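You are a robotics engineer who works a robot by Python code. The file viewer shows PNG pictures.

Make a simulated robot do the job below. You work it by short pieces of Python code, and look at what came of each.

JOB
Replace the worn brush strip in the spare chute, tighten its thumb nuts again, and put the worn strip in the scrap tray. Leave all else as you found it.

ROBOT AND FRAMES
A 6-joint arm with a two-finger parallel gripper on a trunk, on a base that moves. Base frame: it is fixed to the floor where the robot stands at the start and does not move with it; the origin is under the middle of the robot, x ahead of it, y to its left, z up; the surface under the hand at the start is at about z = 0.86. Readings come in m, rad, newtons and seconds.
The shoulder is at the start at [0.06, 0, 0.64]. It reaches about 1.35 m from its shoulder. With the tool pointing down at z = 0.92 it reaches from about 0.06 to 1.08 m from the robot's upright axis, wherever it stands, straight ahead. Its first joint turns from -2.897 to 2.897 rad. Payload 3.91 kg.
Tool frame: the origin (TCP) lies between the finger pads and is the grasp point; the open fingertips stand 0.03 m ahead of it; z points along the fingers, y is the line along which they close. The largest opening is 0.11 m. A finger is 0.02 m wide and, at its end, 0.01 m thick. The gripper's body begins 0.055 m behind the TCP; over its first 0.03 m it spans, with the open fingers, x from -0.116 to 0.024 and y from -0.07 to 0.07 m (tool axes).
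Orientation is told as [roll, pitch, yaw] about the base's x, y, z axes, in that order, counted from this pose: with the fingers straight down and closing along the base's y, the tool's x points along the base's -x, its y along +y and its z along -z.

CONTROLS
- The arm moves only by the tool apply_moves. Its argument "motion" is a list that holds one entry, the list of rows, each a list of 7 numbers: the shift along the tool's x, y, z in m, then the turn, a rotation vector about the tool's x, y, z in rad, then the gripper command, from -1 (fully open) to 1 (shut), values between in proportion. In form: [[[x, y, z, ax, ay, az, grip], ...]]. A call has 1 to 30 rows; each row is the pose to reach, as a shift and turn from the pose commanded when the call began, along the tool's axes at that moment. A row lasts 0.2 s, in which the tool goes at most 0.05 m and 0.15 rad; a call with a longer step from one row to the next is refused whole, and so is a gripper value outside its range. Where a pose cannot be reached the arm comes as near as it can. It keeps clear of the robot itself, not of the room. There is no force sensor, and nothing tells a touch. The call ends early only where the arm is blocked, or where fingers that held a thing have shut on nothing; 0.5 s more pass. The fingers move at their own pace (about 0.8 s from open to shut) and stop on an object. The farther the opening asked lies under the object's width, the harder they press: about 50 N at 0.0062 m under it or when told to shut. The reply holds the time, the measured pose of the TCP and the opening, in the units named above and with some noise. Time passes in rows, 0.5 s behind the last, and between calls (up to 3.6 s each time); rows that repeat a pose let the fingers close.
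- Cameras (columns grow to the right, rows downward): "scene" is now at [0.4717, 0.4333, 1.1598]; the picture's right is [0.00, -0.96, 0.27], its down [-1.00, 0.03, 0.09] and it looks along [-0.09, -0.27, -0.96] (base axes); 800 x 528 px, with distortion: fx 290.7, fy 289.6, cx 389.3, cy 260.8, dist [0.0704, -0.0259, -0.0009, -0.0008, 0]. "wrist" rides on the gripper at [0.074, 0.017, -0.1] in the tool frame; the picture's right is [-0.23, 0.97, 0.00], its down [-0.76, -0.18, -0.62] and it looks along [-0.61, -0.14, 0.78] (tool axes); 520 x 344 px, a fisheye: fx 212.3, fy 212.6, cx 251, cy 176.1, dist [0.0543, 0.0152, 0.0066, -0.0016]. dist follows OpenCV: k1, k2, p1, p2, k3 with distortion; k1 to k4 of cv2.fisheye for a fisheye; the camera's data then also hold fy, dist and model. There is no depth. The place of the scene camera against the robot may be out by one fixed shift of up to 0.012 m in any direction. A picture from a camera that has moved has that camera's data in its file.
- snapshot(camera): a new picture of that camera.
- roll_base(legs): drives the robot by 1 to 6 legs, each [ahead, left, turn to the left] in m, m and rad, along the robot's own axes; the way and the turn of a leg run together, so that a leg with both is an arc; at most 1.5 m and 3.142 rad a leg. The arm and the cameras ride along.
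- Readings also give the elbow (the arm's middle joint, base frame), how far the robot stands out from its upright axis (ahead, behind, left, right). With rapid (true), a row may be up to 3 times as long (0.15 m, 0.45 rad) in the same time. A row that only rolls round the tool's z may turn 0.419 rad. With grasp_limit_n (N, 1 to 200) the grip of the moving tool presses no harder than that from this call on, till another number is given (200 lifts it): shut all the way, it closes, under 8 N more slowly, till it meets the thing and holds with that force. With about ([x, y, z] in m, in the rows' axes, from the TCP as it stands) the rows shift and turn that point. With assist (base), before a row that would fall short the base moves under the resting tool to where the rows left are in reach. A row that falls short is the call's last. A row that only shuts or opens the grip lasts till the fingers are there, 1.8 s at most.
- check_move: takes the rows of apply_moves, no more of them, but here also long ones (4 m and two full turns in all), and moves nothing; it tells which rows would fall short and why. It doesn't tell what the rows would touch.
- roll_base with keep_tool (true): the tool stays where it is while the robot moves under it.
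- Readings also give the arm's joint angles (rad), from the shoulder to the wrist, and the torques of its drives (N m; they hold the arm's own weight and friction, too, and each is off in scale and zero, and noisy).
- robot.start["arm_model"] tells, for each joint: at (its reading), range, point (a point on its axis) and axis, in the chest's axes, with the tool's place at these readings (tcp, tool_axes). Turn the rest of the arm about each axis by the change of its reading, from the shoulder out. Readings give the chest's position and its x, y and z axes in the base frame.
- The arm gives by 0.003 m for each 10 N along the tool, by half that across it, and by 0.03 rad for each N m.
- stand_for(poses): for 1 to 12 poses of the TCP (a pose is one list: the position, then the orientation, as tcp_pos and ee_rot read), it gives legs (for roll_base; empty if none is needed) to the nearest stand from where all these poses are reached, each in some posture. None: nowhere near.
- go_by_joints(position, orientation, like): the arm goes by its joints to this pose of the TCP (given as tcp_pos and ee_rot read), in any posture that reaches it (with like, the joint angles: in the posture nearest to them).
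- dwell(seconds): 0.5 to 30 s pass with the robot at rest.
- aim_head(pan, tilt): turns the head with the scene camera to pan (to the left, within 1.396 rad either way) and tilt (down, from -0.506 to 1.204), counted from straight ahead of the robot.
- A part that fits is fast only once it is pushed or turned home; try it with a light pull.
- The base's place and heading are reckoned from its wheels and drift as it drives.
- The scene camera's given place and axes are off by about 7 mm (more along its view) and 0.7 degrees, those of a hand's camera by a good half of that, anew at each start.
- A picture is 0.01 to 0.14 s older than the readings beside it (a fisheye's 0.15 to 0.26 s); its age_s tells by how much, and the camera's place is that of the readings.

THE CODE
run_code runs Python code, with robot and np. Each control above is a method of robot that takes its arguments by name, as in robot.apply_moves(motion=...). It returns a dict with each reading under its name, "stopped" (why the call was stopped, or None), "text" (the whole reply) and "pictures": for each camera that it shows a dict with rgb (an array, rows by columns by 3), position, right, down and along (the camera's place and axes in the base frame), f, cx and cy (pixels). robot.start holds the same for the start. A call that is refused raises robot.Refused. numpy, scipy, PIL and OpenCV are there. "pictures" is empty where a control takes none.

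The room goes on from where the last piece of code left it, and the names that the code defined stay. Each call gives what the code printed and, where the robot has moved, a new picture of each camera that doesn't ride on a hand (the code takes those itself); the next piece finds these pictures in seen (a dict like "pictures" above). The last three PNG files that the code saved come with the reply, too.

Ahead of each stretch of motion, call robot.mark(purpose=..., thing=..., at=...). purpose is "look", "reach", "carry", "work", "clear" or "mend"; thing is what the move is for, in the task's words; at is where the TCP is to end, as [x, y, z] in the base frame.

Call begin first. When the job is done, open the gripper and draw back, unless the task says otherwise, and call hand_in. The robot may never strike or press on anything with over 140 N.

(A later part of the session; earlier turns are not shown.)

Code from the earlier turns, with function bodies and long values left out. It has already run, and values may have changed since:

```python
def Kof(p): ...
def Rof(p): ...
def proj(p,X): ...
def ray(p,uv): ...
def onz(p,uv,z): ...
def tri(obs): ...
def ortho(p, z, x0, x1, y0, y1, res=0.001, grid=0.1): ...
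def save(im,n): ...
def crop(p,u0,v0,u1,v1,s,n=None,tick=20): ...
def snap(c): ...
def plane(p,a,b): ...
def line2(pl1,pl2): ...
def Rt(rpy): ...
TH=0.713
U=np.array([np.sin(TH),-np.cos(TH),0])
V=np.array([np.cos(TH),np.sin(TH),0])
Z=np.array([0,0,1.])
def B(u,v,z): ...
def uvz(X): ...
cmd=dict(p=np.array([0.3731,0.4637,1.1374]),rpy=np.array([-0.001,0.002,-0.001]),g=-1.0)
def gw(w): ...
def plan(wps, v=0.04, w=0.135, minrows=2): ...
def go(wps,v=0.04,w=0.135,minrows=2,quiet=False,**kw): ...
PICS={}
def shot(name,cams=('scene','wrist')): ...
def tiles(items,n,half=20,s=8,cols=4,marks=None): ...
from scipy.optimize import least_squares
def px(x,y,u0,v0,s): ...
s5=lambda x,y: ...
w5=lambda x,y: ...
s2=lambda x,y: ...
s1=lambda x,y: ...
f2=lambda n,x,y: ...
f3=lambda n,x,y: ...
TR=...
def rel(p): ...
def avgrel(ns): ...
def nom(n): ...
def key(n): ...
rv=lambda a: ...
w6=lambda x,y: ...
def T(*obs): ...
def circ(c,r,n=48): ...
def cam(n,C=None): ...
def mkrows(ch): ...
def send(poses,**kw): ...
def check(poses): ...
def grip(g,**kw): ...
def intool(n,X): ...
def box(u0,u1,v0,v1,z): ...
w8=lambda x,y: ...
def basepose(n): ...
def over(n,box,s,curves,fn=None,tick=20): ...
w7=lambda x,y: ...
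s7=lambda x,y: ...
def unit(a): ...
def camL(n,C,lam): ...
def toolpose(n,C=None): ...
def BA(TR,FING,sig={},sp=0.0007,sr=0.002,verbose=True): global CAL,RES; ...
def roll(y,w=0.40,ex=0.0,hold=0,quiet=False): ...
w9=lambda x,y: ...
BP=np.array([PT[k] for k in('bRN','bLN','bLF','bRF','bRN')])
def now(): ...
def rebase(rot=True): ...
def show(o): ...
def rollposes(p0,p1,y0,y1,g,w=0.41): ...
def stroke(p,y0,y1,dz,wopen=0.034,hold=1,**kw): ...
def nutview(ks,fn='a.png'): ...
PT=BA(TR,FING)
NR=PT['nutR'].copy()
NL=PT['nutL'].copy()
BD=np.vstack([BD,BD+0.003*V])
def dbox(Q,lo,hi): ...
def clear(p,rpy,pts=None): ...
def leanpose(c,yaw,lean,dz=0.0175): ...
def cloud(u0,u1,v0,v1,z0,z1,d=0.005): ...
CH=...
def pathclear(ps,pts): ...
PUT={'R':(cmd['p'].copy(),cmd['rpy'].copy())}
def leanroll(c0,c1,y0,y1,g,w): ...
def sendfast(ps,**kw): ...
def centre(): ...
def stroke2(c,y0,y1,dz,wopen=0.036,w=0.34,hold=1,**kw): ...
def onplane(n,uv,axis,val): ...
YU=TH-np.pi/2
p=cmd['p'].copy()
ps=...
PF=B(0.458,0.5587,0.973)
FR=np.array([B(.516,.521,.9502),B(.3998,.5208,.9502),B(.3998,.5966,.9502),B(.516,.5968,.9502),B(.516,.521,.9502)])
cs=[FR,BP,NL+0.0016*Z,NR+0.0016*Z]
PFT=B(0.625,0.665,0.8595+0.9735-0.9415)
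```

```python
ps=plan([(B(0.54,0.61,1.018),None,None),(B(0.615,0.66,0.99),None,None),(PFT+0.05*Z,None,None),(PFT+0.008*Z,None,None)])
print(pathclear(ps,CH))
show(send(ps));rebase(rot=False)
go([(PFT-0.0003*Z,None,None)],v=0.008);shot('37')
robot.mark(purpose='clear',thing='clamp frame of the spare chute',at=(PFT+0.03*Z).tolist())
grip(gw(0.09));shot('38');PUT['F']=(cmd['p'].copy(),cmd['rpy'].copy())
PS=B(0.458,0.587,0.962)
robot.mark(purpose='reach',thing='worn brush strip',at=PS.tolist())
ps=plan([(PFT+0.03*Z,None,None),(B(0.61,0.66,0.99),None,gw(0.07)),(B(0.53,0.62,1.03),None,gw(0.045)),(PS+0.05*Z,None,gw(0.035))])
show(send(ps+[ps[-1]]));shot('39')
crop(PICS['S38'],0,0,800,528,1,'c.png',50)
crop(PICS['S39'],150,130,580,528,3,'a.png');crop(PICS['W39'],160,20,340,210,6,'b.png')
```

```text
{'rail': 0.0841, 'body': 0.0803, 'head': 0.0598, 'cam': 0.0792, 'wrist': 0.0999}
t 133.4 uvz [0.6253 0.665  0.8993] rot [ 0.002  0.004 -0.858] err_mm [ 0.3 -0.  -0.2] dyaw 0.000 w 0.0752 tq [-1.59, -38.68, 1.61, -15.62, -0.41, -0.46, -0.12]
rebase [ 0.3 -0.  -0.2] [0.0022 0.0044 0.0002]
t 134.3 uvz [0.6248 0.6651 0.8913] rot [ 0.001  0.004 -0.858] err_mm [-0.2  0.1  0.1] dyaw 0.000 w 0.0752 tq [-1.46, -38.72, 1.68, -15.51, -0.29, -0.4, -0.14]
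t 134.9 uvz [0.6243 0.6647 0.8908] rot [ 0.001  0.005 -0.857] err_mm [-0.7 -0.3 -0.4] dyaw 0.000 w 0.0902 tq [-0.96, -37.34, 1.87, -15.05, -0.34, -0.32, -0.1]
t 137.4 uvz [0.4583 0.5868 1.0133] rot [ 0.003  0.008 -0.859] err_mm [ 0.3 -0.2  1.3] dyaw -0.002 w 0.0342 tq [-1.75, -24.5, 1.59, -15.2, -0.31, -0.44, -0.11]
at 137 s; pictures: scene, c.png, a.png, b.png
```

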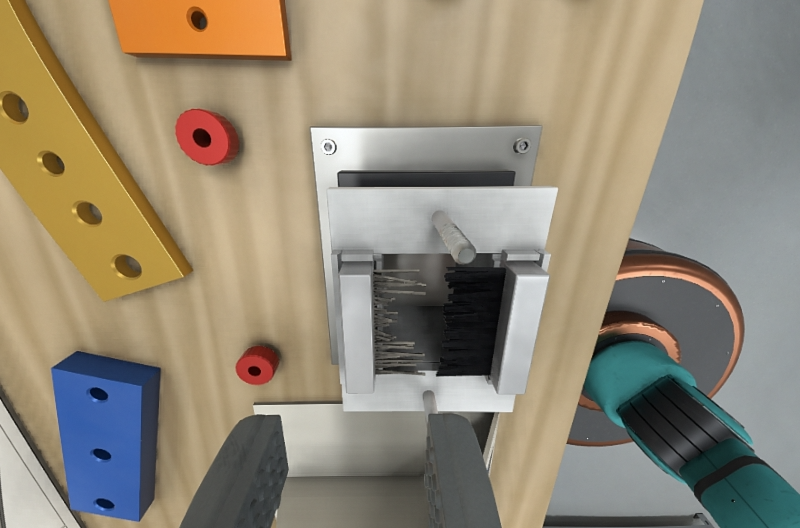

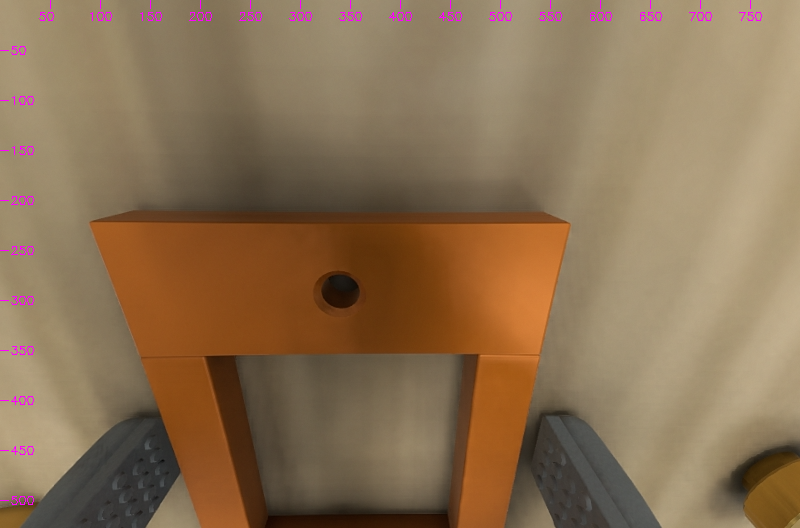

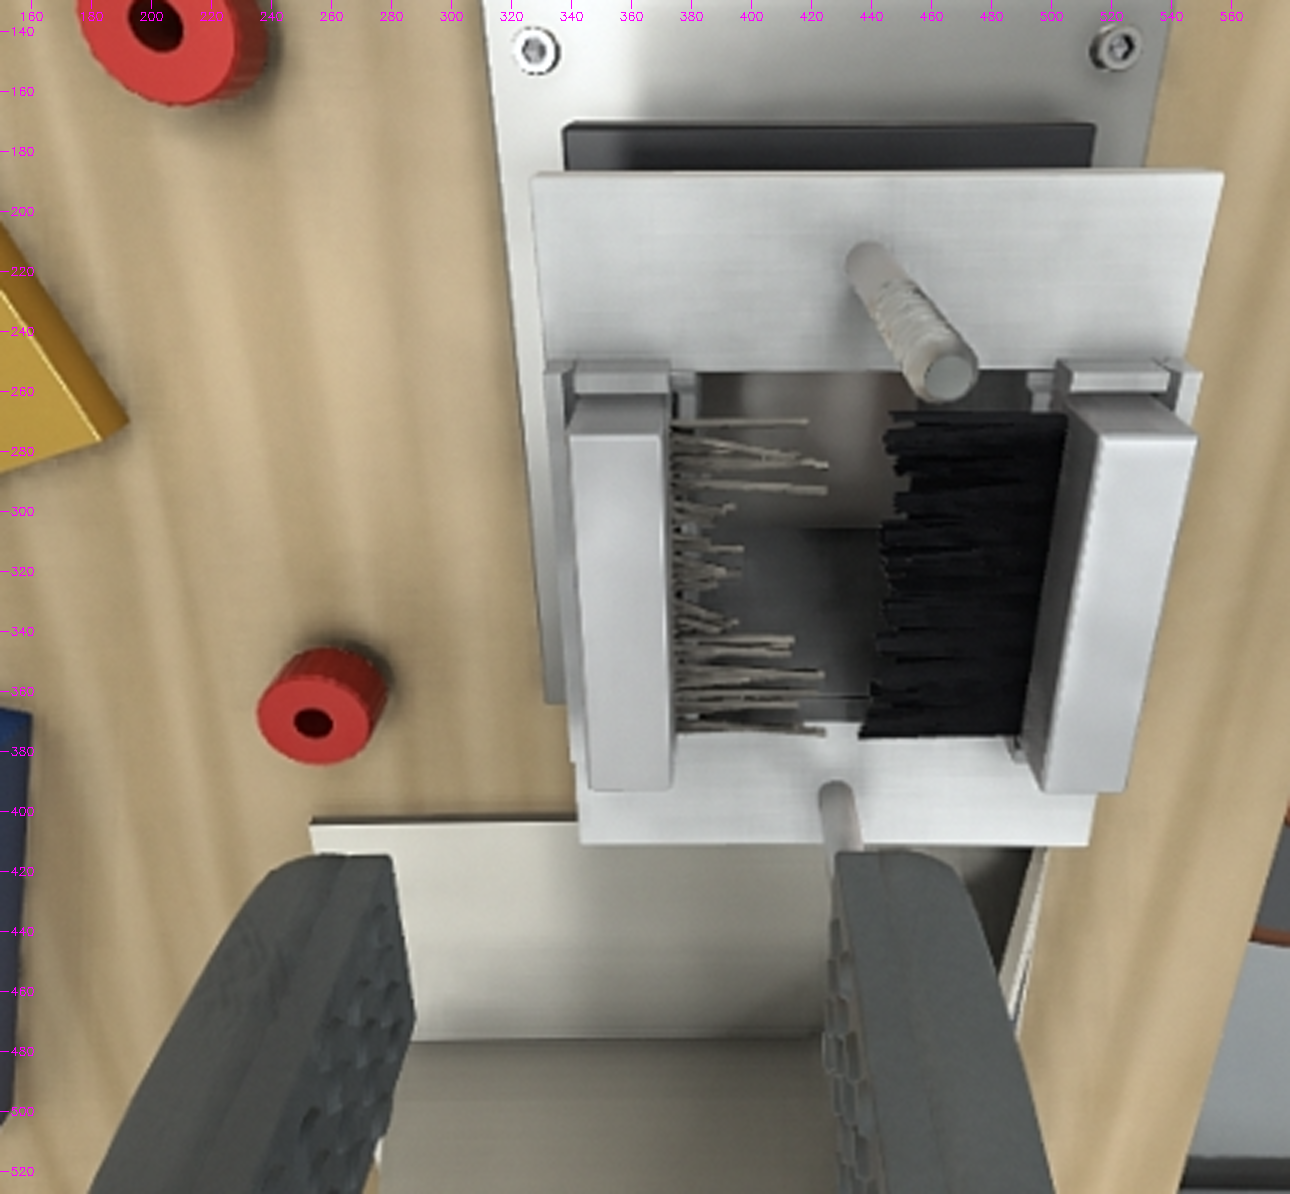

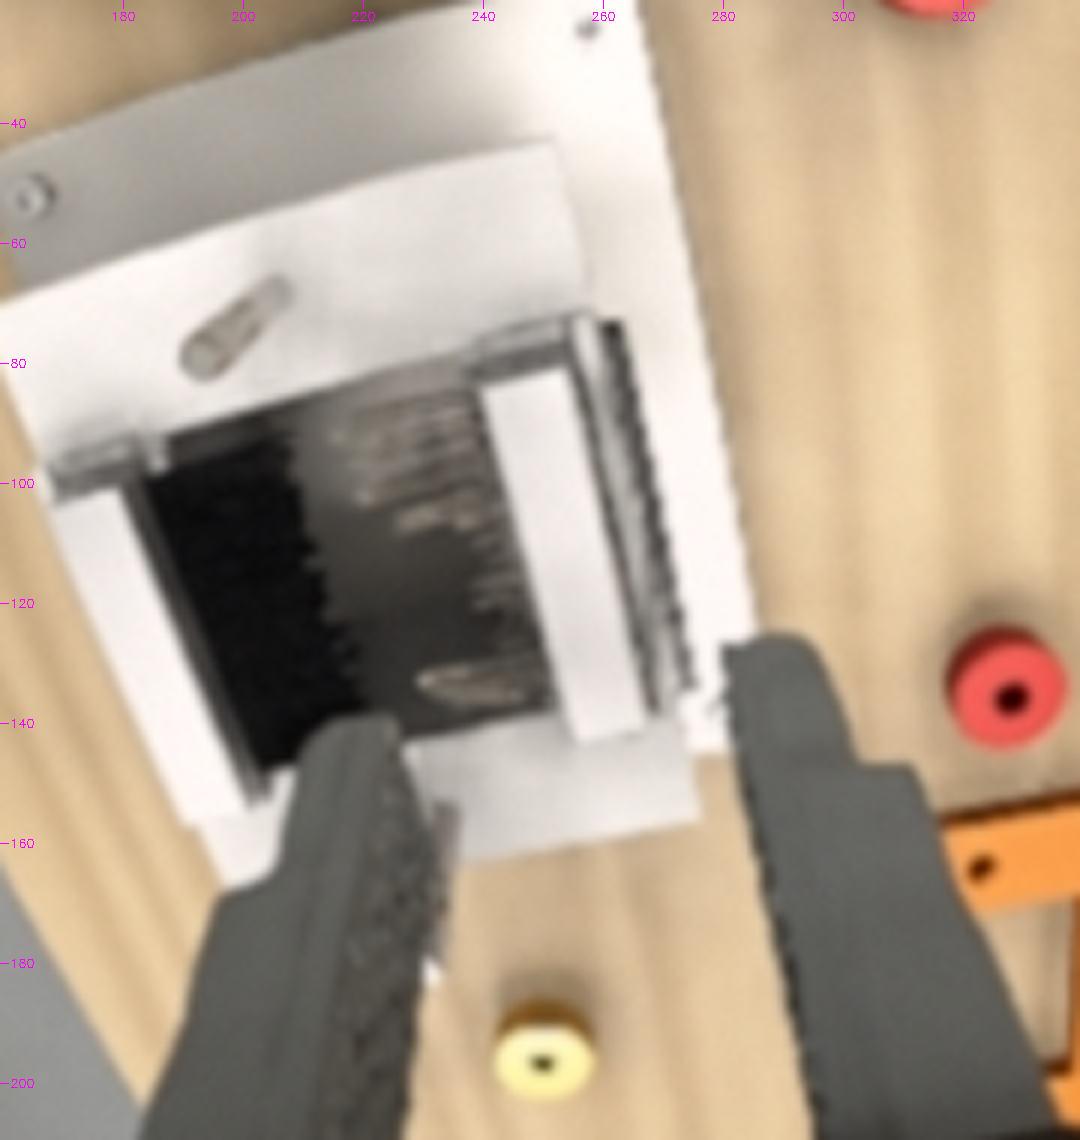

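```python
s39=lambda x,y:('S39',px(x,y,150,130,3));w39=lambda x,y:('W39',px(x,y,160,20,6))
for a,b in [((569,433),(648,733)),((665,433),(574,745)),((589,791),(570,369)),((671,791),(480,386))]: T(s39(*a),w39(*b))
print('good strip',uvz(onplane('S39',[s39(*a)[1] for a in[(1099,435),(1197,435),(1125,793),(1043,793)]],Z,0.9415)))
print('bristle tips');T(s39(827,465),w39(420,683));T(s39(824,674),w39(357,498));T(s39(826,732),f2('S34',699,939),f2('S33',720,772));T(s39(824,674),f2('S34',693,889),f2('S33',715,731))
T(s39(860,737),f2('S34',733,940),f2('S36',744,753))
print('flange');T(s39(533,177),f2('S36',494,378),w39(703,820));T(s39(580,843),w39(553,141),f2('S36',571,826))
print('pocket end wall');T(s39(574,373),('S24',px(1367,484,0,0,2)))
print('back wall');T(s39(544,373),f2('S24',1384,462),w39(690,733));T(s39(570,762),f2('S24',858,424),w39(590,312))
for z in (0.925,0.927):print(uvz(onplane('S39',[s39(*a)[1] for a in[(574,373),(669,373),(669,391),(574,391),(544,373),(562,373),(680,374),(696,374),(1070,373),(1167,373),(1166,391),(1183,373),(1202,373)]],Z,z)))
crop(PICS['S39'],320,240,400,300,14,'a.png',10);crop(PICS['S39'],480,240,560,300,14,'b.png',10);crop(PICS['S0'],165,410,255,505,10,'c.png',10)
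```

```text
uvz [0.4839 0.5953 0.9372] res [[4.4, 0.7], [1.8, 0.1]]
uvz [0.4836 0.5836 0.9364] res [[3.7, 0.6], [1.5, -0.1]]
uvz [0.4268 0.5957 0.9381] res [[3.1, 0.4], [1.7, -0.1]]
uvz [0.4263 0.5837 0.9378] res [[3.2, 0.5], [1.8, -0.2]]
good strip [[0.486  0.5332 0.9415]
 [0.486  0.5219 0.9415]
 [0.4309 0.5212 0.9415]
 [0.4306 0.5325 0.9415]]
bristle tips
uvz [0.4732 0.5611 0.9245] res [[3.8, 0.6], [1.7, -0.4]]
uvz [0.4399 0.561  0.9286] res [[2.5, 0.5], [1.3, -0.3]]
uvz [0.4346 0.5621 0.9346] res [[0.5, 0.0], [-0.3, -0.9], [-0.3, 0.6]]
uvz [0.4447 0.5627 0.9342] res [[0.6, -0.1], [-0.7, -1.1], [-0.1, 0.8]]
uvz [0.4326 0.5569 0.9336] res [[0.3, 0.4], [-0.3, -0.4], [0.0, -0.2]]
flange
uvz [0.5127 0.6016 0.9218] res [[1.5, 1.7], [5.9, 1.3], [2.4, 0.9]]
uvz [0.399  0.6011 0.9227] res [[1.8, 0.9], [3.1, 0.2], [3.1, 0.1]]
pocket end wall
uvz [0.4898 0.5976 0.9302] res [[-1.3, -0.4], [-1.8, 1.7]]
back wall
uvz [0.4895 0.6007 0.9303] res [[0.6, 0.4], [-4.1, 1.2], [0.9, 0.5]]
uvz [0.4235 0.6    0.9291] res [[3.0, 0.2], [-7.7, -0.2], [2.5, 2.1]]
[[0.4877 0.598  0.925 ]
 [0.4877 0.585  0.925 ]
 [0.485  0.5851 0.925 ]
 [0.485  0.5981 0.925 ]
 [0.4876 0.602  0.925 ]
 [0.4876 0.5996 0.925 ]
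 [0.4875 0.5835 0.925 ]
 [0.4875 0.5814 0.925 ]
 [0.4877 0.5307 0.925 ]
 [0.4877 0.5179 0.925 ]
 [0.4851 0.5175 0.925 ]
 [0.4877 0.5158 0.925 ]
 [0.4877 0.5133 0.925 ]]
[[0.4884 0.5976 0.927 ]
 [0.4884 0.5849 0.927 ]
 [0.4858 0.585  0.927 ]
 [0.4858 0.5978 0.927 ]
 [0.4884 0.6016 0.927 ]
 [0.4884 0.5992 0.927 ]
 [0.4883 0.5835 0.927 ]
 [0.4883 0.5813 0.927 ]
 [0.4885 0.5316 0.927 ]
 [0.4885 0.519  0.927 ]
 [0.4859 0.5186 0.927 ]
 [0.4885 0.5169 0.927 ]
 [0.4885 0.5145 0.927 ]]
at 137 s; pictures: a.png, b.png, c.png
```

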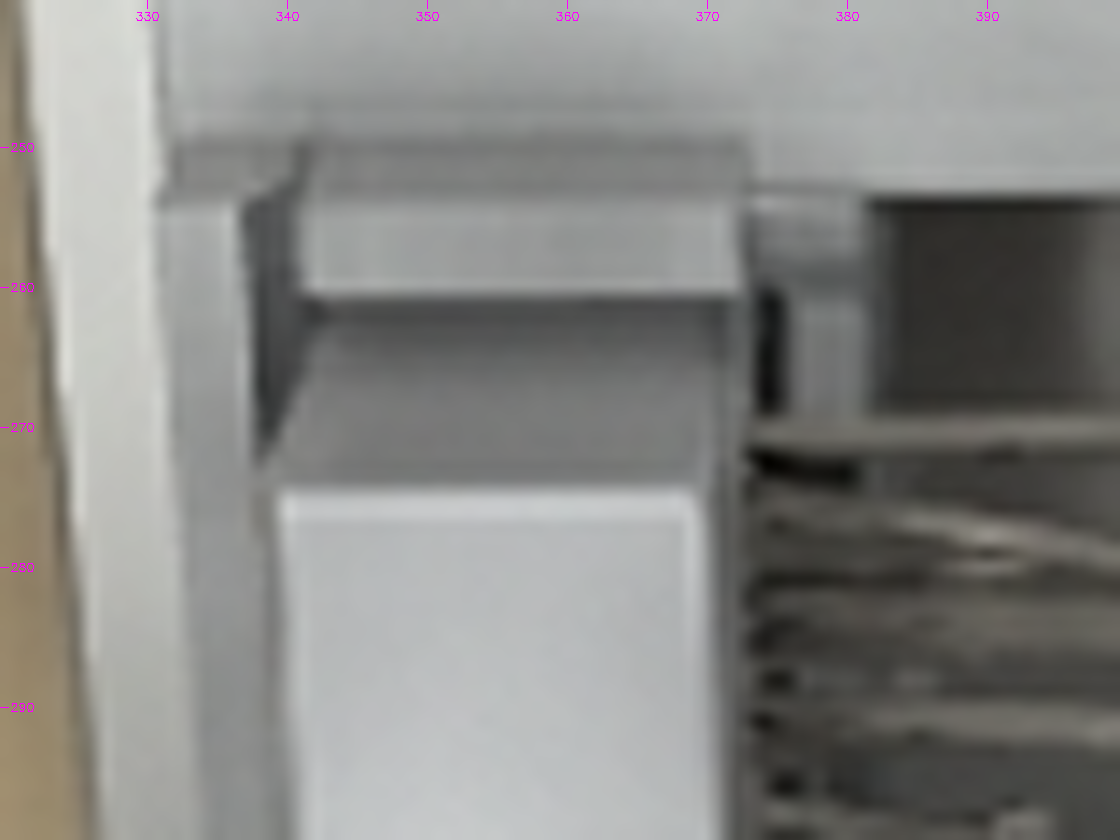

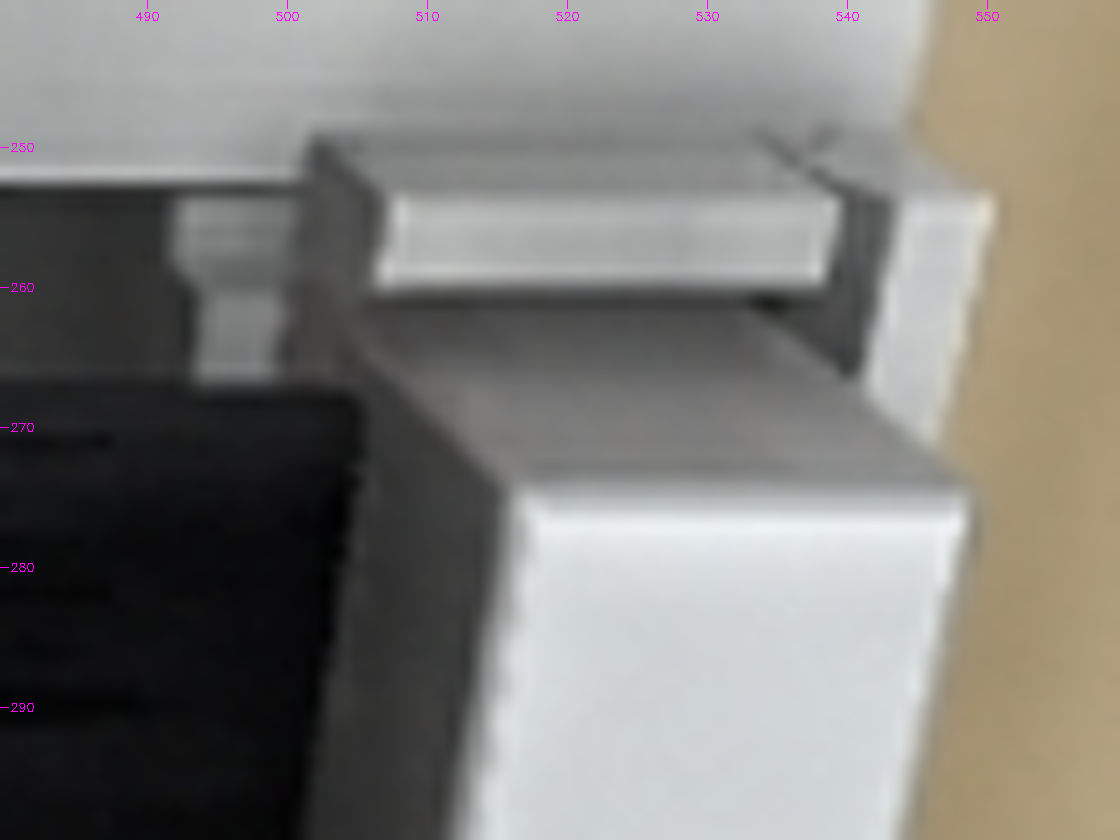

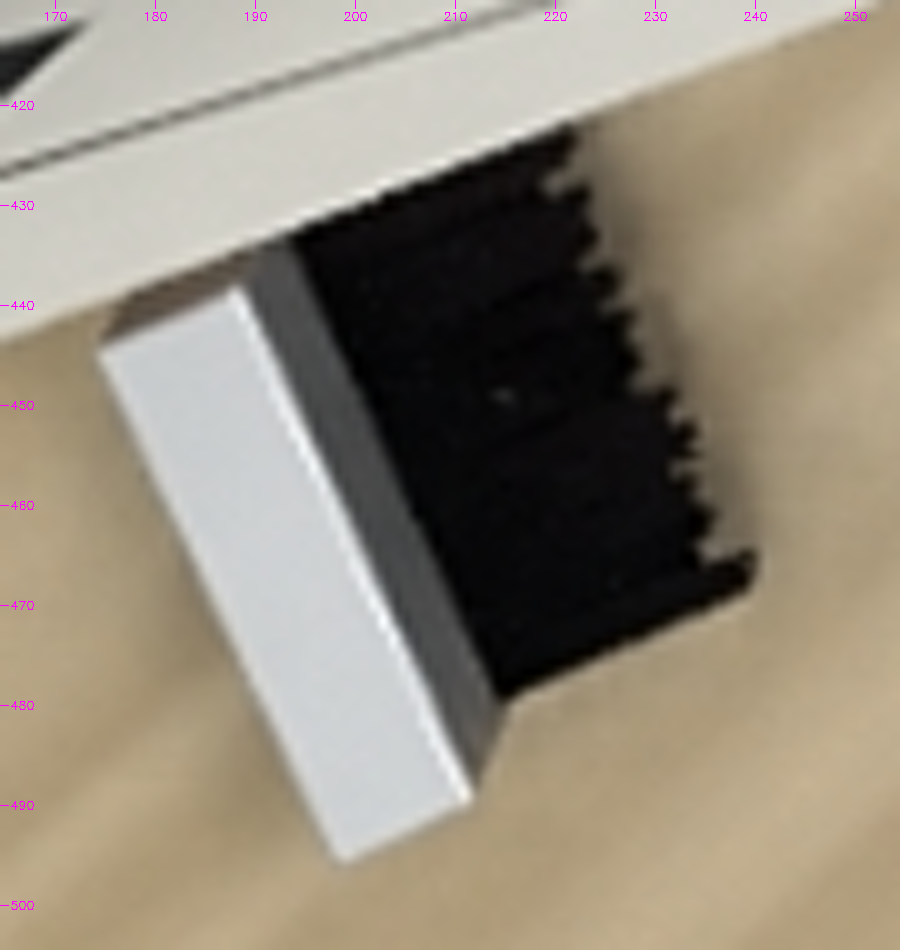

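```python
OVR={}
_cam0=cam
_tp0=toolpose
def toolpose(n,C=None):
    t,R=_tp0(n,C)
    if n in OVR: e=OVR[n];t=t+e[:3];R=rv(e[3:])@R
    return t,R
def loc(n,obs,sp=0.003,sr=0.003):
    def f(e):
        OVR[n]=e;c=cam(n);return np.r_[(proj(c,[PT[k] for k in obs])-np.array([o[1] for o in obs.values()])).ravel()/0.4,e[:3]/sp,e[3:]/sr]
    o=least_squares(f,np.zeros(6),x_scale=1e-3);r=f(o.x);print('loc',n,np.round(1000*uvz(o.x[:3]),1),o.x[3:],'rms %.2f'%(0.4*np.sqrt((r[:-6]**2).mean())))
PT['stR']=B(0.5028,0.5588,0.9675);PT['stL']=B(0.4128,0.5587,0.9675)
loc('S39',dict(sRF=s39(535,50),sRN=s39(1120,48),redL=s39(313,722),redR=s39(156,24),stR=s39(948,378),ftR=s39(310,824)))
loc('W39',dict(sLF=w39(588,27),sLN=w39(22,199),redR=w39(1012,698),stL=w39(202,359),stR=w39(430,973)))
for a,b in [((569,433),(648,733)),((665,433),(574,745)),((589,791),(570,369)),((671,791),(480,386))]: T(s39(*a),w39(*b))
print('worn',uvz(onplane('S39',[s39(*a)[1] for a in[(569,433),(665,433),(589,791),(671,791)]],Z,0.9415)))
print('good strip',uvz(onplane('S39',[s39(*a)[1] for a in[(1099,435),(1197,435),(1125,793),(1043,793)]],Z,0.9415)))
print('bristle root',uvz(onplane('S39',[s39(1068,414)[1],s39(1021,738)[1]],V,0.533)))
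T(s39(827,465),w39(420,683));T(s39(824,674),w39(357,498))
print('flange');T(s39(533,177),w39(703,820));T(s39(580,843),w39(553,141))
print('back wall');T(s39(544,373),f2('S24',1384,462),w39(690,733));T(s39(570,762),f2('S24',858,424),w39(590,312))
print('new strip');s0=lambda x,y:('S0',px(x,y,165,410,10))
T(s0(99,352),f2('S3',617,561),f2('S4',1090,738));T(s0(342,866),f2('S3',644,615),f2('S4',1164,724));T(s0(474,800),f2('S3',657,610),f2('S4',1162,709))
print('tray');T(f2('S3',547,295),f3('W2',957,233),f3('W0',955,372));T(f2('S3',443,399),f3('W2',1048,130),f3('W0',1081,243));T(f2('S3',582,528),f3('W2',925,10),f3('W0',918,84));T(f3('W2',828,122),f3('W0',790,238))
```

```text
loc S39 [-0.  -0.1  0.4] [ 0.0003 -0.0006 -0.0007] rms 0.34
loc W39 [4.1 1.9 0.7] [ 0.0002 -0.0047 -0.0005] rms 0.31
uvz [0.4859 0.5961 0.9414] res [[0.3, 0.0], [0.1, 0.0]]
uvz [0.4857 0.5847 0.9409] res [[-0.0, -0.0], [-0.0, 0.0]]
uvz [0.4303 0.5965 0.9416] res [[-0.2, -0.0], [-0.1, 0.0]]
uvz [0.4299 0.5848 0.9413] res [[0.2, 0.0], [0.1, -0.0]]
worn [[0.4859 0.5962 0.9415]
 [0.4859 0.5847 0.9415]
 [0.4302 0.5965 0.9415]
 [0.4301 0.5849 0.9415]]
good strip [[0.4858 0.533  0.9415]
 [0.4858 0.5216 0.9415]
 [0.4305 0.521  0.9415]
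 [0.4302 0.5324 0.9415]]
bristle root [[0.4846 0.533  0.9322]
 [0.4323 0.533  0.9333]]
uvz [0.4756 0.5629 0.9294] res [[0.9, 0.1], [0.4, -0.1]]
uvz [0.4432 0.5627 0.9327] res [[-0.1, -0.0], [-0.0, 0.0]]
flange
uvz [0.5137 0.6015 0.9252] res [[-0.1, -0.0], [-0.0, -0.0]]
uvz [0.4026 0.6012 0.9257] res [[0.5, 0.1], [0.3, -0.0]]
back wall
uvz [0.4907 0.6013 0.9317] res [[-1.9, -1.7], [7.8, 1.4], [-1.2, -1.7]]
uvz [0.4253 0.6008 0.9312] res [[0.5, 0.1], [1.0, -0.0], [0.2, -0.3]]
new strip
uvz [-0.2211  0.5634  0.8748] res [[-1.0, -2.0], [0.3, -0.7], [2.1, 0.3]]
uvz [-0.2401  0.5135  0.8781] res [[0.1, -2.1], [0.2, 0.4], [0.6, 0.4]]
uvz [-0.2325  0.5075  0.8726] res [[1.0, -3.6], [0.1, 1.0], [0.6, 0.7]]
tray
uvz [-0.1098  0.7283  0.884 ] res [[-0.2, -0.2], [-0.1, -0.2], [-0.0, 0.2]]
uvz [-0.2157  0.7285  0.8846] res [[0.5, 0.2], [0.6, 0.0], [-0.5, 0.1]]
uvz [-0.2153  0.6016  0.8871] res [[-0.1, -0.1], [-0.1, -0.4], [0.1, 0.4]]
uvz [-0.1112  0.6009  0.8789] res [[0.2, 0.1], [-0.3, -0.1]]
at 137 s; pictures: none, as the robot has not moved
```

```python
rebase(rot=False);cmd['rpy']=np.array([0.001,0.005,YU]);cmd['p']=cmd['p']-0.0005*Z
PS=B(0.458,0.5906,0.9648)
go([(PS+0.02*Z,YU,gw(0.026)),(PS,YU,None)],v=0.018)
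grip(1.0,grasp_limit_n=35);shot('40')
TRAY=B(-0.163,0.665,0.90)
robot.mark(purpose='carry',thing='worn brush strip',at=TRAY.tolist())
go([(PS+0.02*Z,None,None)],v=0.008);shot('41')
save(np.hstack([crop(PICS['S40'],180,150,600,528,2),crop(PICS['S41'],180,150,600,528,2)]),'a.png')
save(np.hstack([crop(PICS['W40'],160,40,340,220,5),crop(PICS['W41'],160,40,340,220,5)]),'b.png')
```

```text
rebase [ 0.3 -0.2  1.3] [ 0.0028  0.0076 -0.0016]
t 138.8 uvz [0.4576 0.5899 0.9647] rot [-0.     0.004 -0.859] err_mm [-0.4 -0.7 -0.1] dyaw -0.001 w 0.0258 tq [-1.63, -25.44, 1.34, -14.49, -0.42, -0.35, -0.11]
t 139.7 uvz [0.4574 0.5907 0.9648] rot [-0.002  0.002 -0.859] err_mm [-0.6  0.1 -0. ] dyaw -0.001 w 0.0111 tq [-0.66, -25.15, 1.6, -16.0, -0.69, -0.63, -0.11]
t 141.1 uvz [0.4584 0.5902 0.9848] rot [-0.002  0.002 -0.859] err_mm [ 0.4 -0.4 -0. ] dyaw -0.002 w 0.011 tq [-0.91, -25.21, 1.38, -15.52, -0.38, -0.31, -0.13]
at 141 s; pictures: scene, a.png, b.png
```

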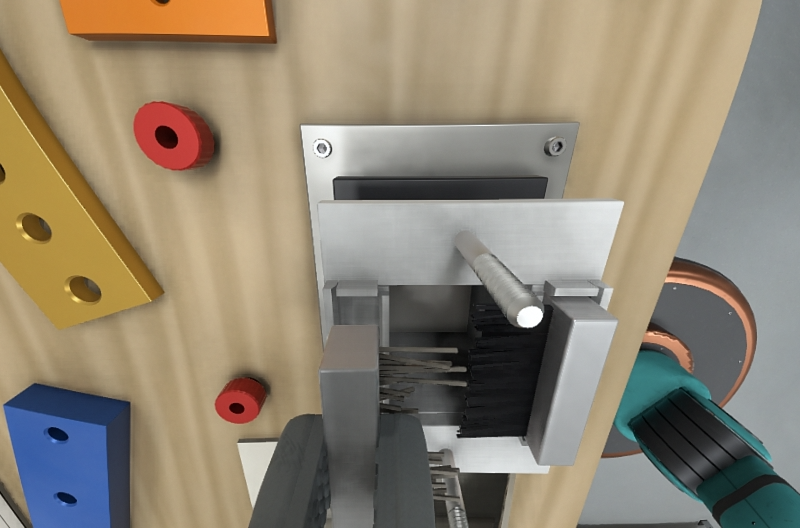

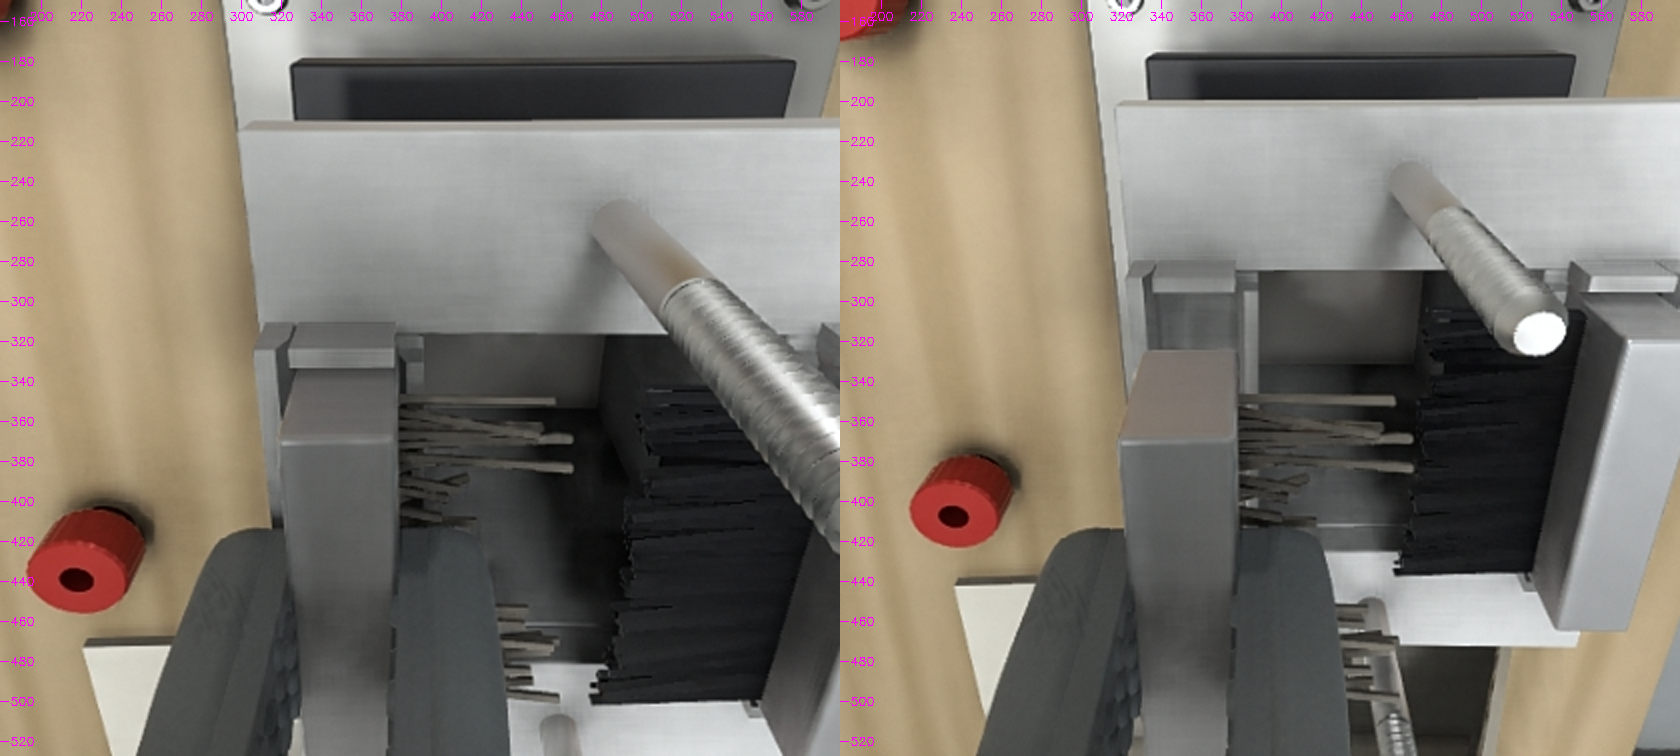

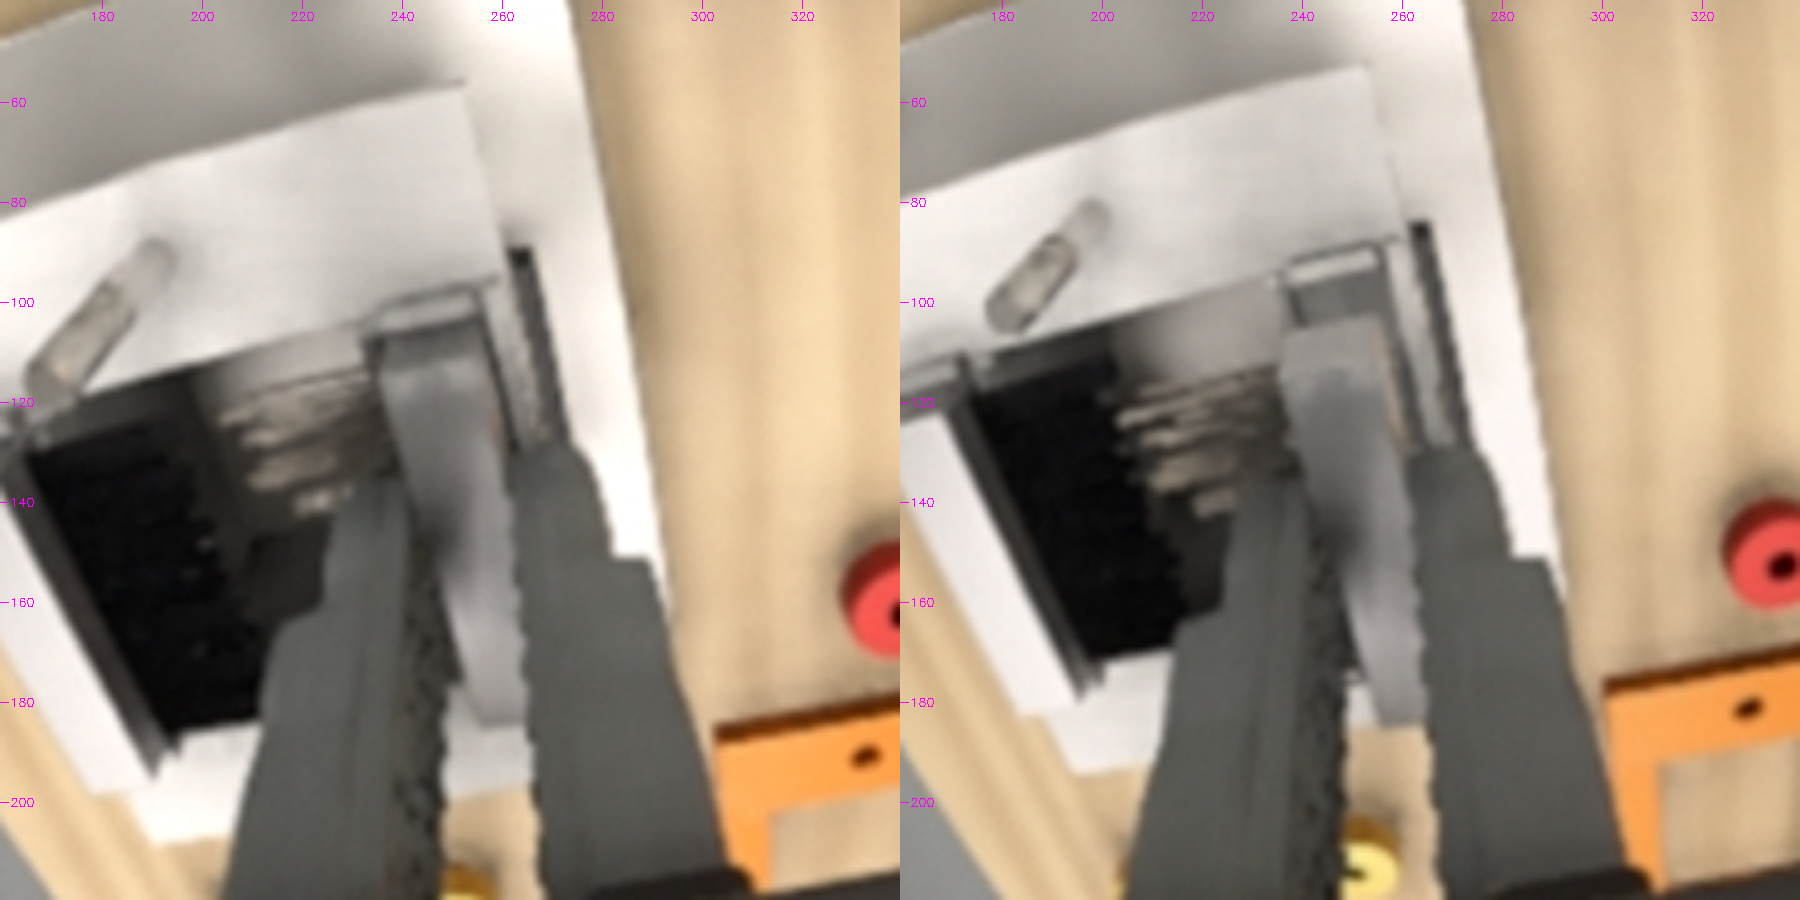

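```python
def ontool(n,uv,ax,val):
    c=cam(n);t,R=toolpose(n);v=ray(c,uv)@R;o=R.T@(c['position']-t);return o+v*((val-o[ax])/v[:,ax])[:,None]
q=ontool('S41',[px(1120-840,441,180,150,2),px(1237-840,441,180,150,2)],2,0.9648-0.9415);print(q)
print(ontool('S41',[px(1147-840,351,180,150,2),px(1236-840,350,180,150,2)],0,q[0,0]))
ps=plan([(PS+0.05*Z,None,None),(B(0.452,0.545,1.045),None,None),(B(0.36,0.49,1.055),None,None),(B(0.05,0.47,1.04),-0.65,None),(B(-0.13,0.475,1.01),-0.35,None),(B(-0.205,0.51,0.985),-0.1,None)],v=0.045)
print(pathclear(ps,BD),len(ps),check(ps))
show(send(ps+[ps[-1]]));shot('42')
crop(PICS['S42'],0,0,800,528,2,'a.png',50);crop(PICS['W42'],0,0,520,260,3,'b.png')
```

```text
[[-0.0285  0.0056  0.0233]
 [-0.0284 -0.0062  0.0233]]
[[-0.0285  0.0057  0.0392]
 [-0.0285 -0.0055  0.0394]]
{'rail': 0.0642, 'body': 0.0735, 'head': 0.0, 'cam': 0.0225, 'wrist': 0.0625} 20 every row is in reach
t 146.3 uvz [-0.2059  0.5096  0.9835] rot [-0.001 -0.001 -0.101] err_mm [-0.9 -0.4 -1.5] dyaw -0.001 w 0.011 tq [-1.29, -13.54, 1.27, -15.36, -0.48, -0.25, -0.05]
at 146 s; pictures: scene, a.png, b.png
```

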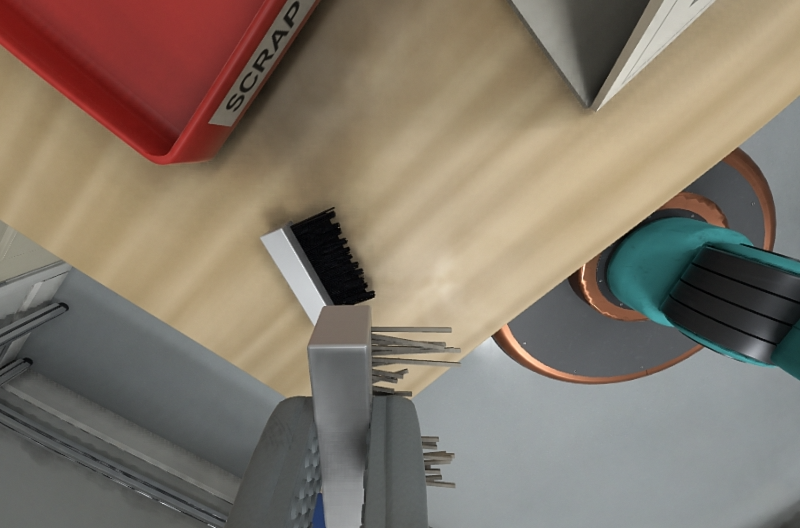

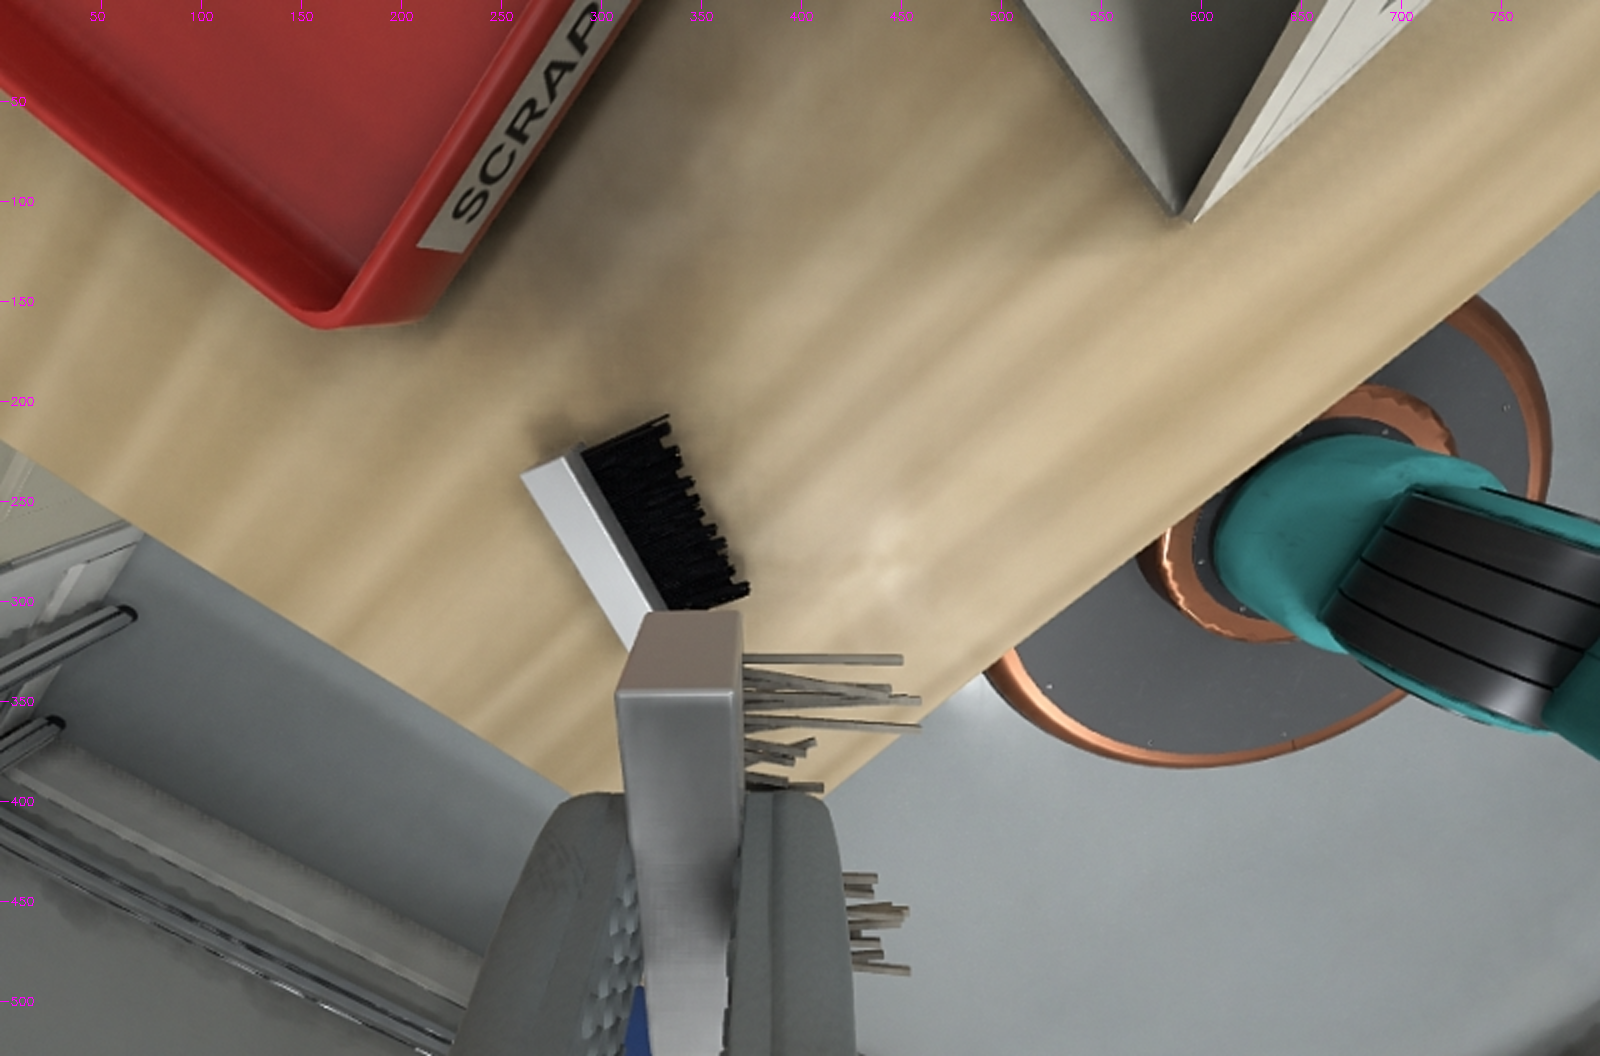

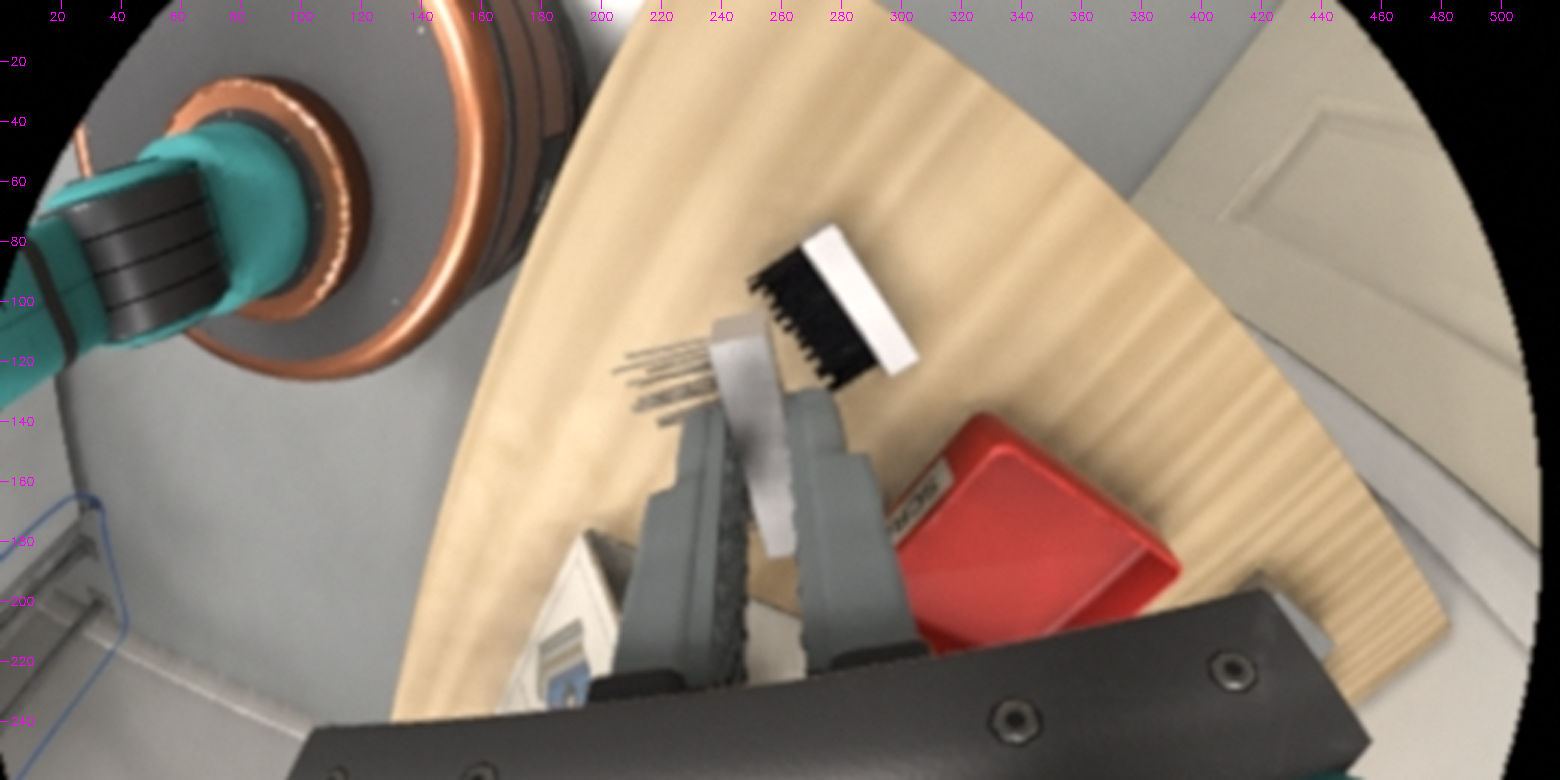

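```python
worst=[]
for a,b in zip(ps[:-1],ps[1:]):
    for t in np.linspace(0,1,6):
        p=a[0]+(b[0]-a[0])*t;Q=(BD-p)@Rt(a[1]+(b[1]-a[1])*t);lo=np.array([-.122,-.05,-.2]);hi=np.array([-.03,.05,-.015])
        d=np.minimum(Q-lo,hi-Q).min(1);i=d.argmax();worst.append((d[i],Q[i],uvz(p)))
print(max(worst,key=lambda w:w[0]))
print('board corner was',uvz(PT['bdBL']));T(f2('S42',1194,223),f3('W42',585,528))
tab=box(-0.3075,0.7459,0.430,1.09,0.8590)
bl=PT['bdBL'];cs=[tab,np.array([bl+(PT['bdTR']-PT['bdBR']),bl,PT['bdBR']]),np.array([bl,bl+0.192*V]),box(-.2157,-.110,.601,.7285,.885)]
over('S42',(0,0,800,528),2,cs,'a.png',50);over('W42',(0,0,520,260),3,cs,'b.png')
```

```text
(np.float64(0.0031309150747626524), array([-0.1189,  0.0392, -0.0194]), array([-0.1581,  0.4844,  1.0017]))
board corner was [-0.08    0.4902  0.8623]
uvz [-0.0815  0.4919  0.8641] res [[-3.2, 0.6], [-0.7, 0.5]]
at 146 s; pictures: a.png, b.png
```

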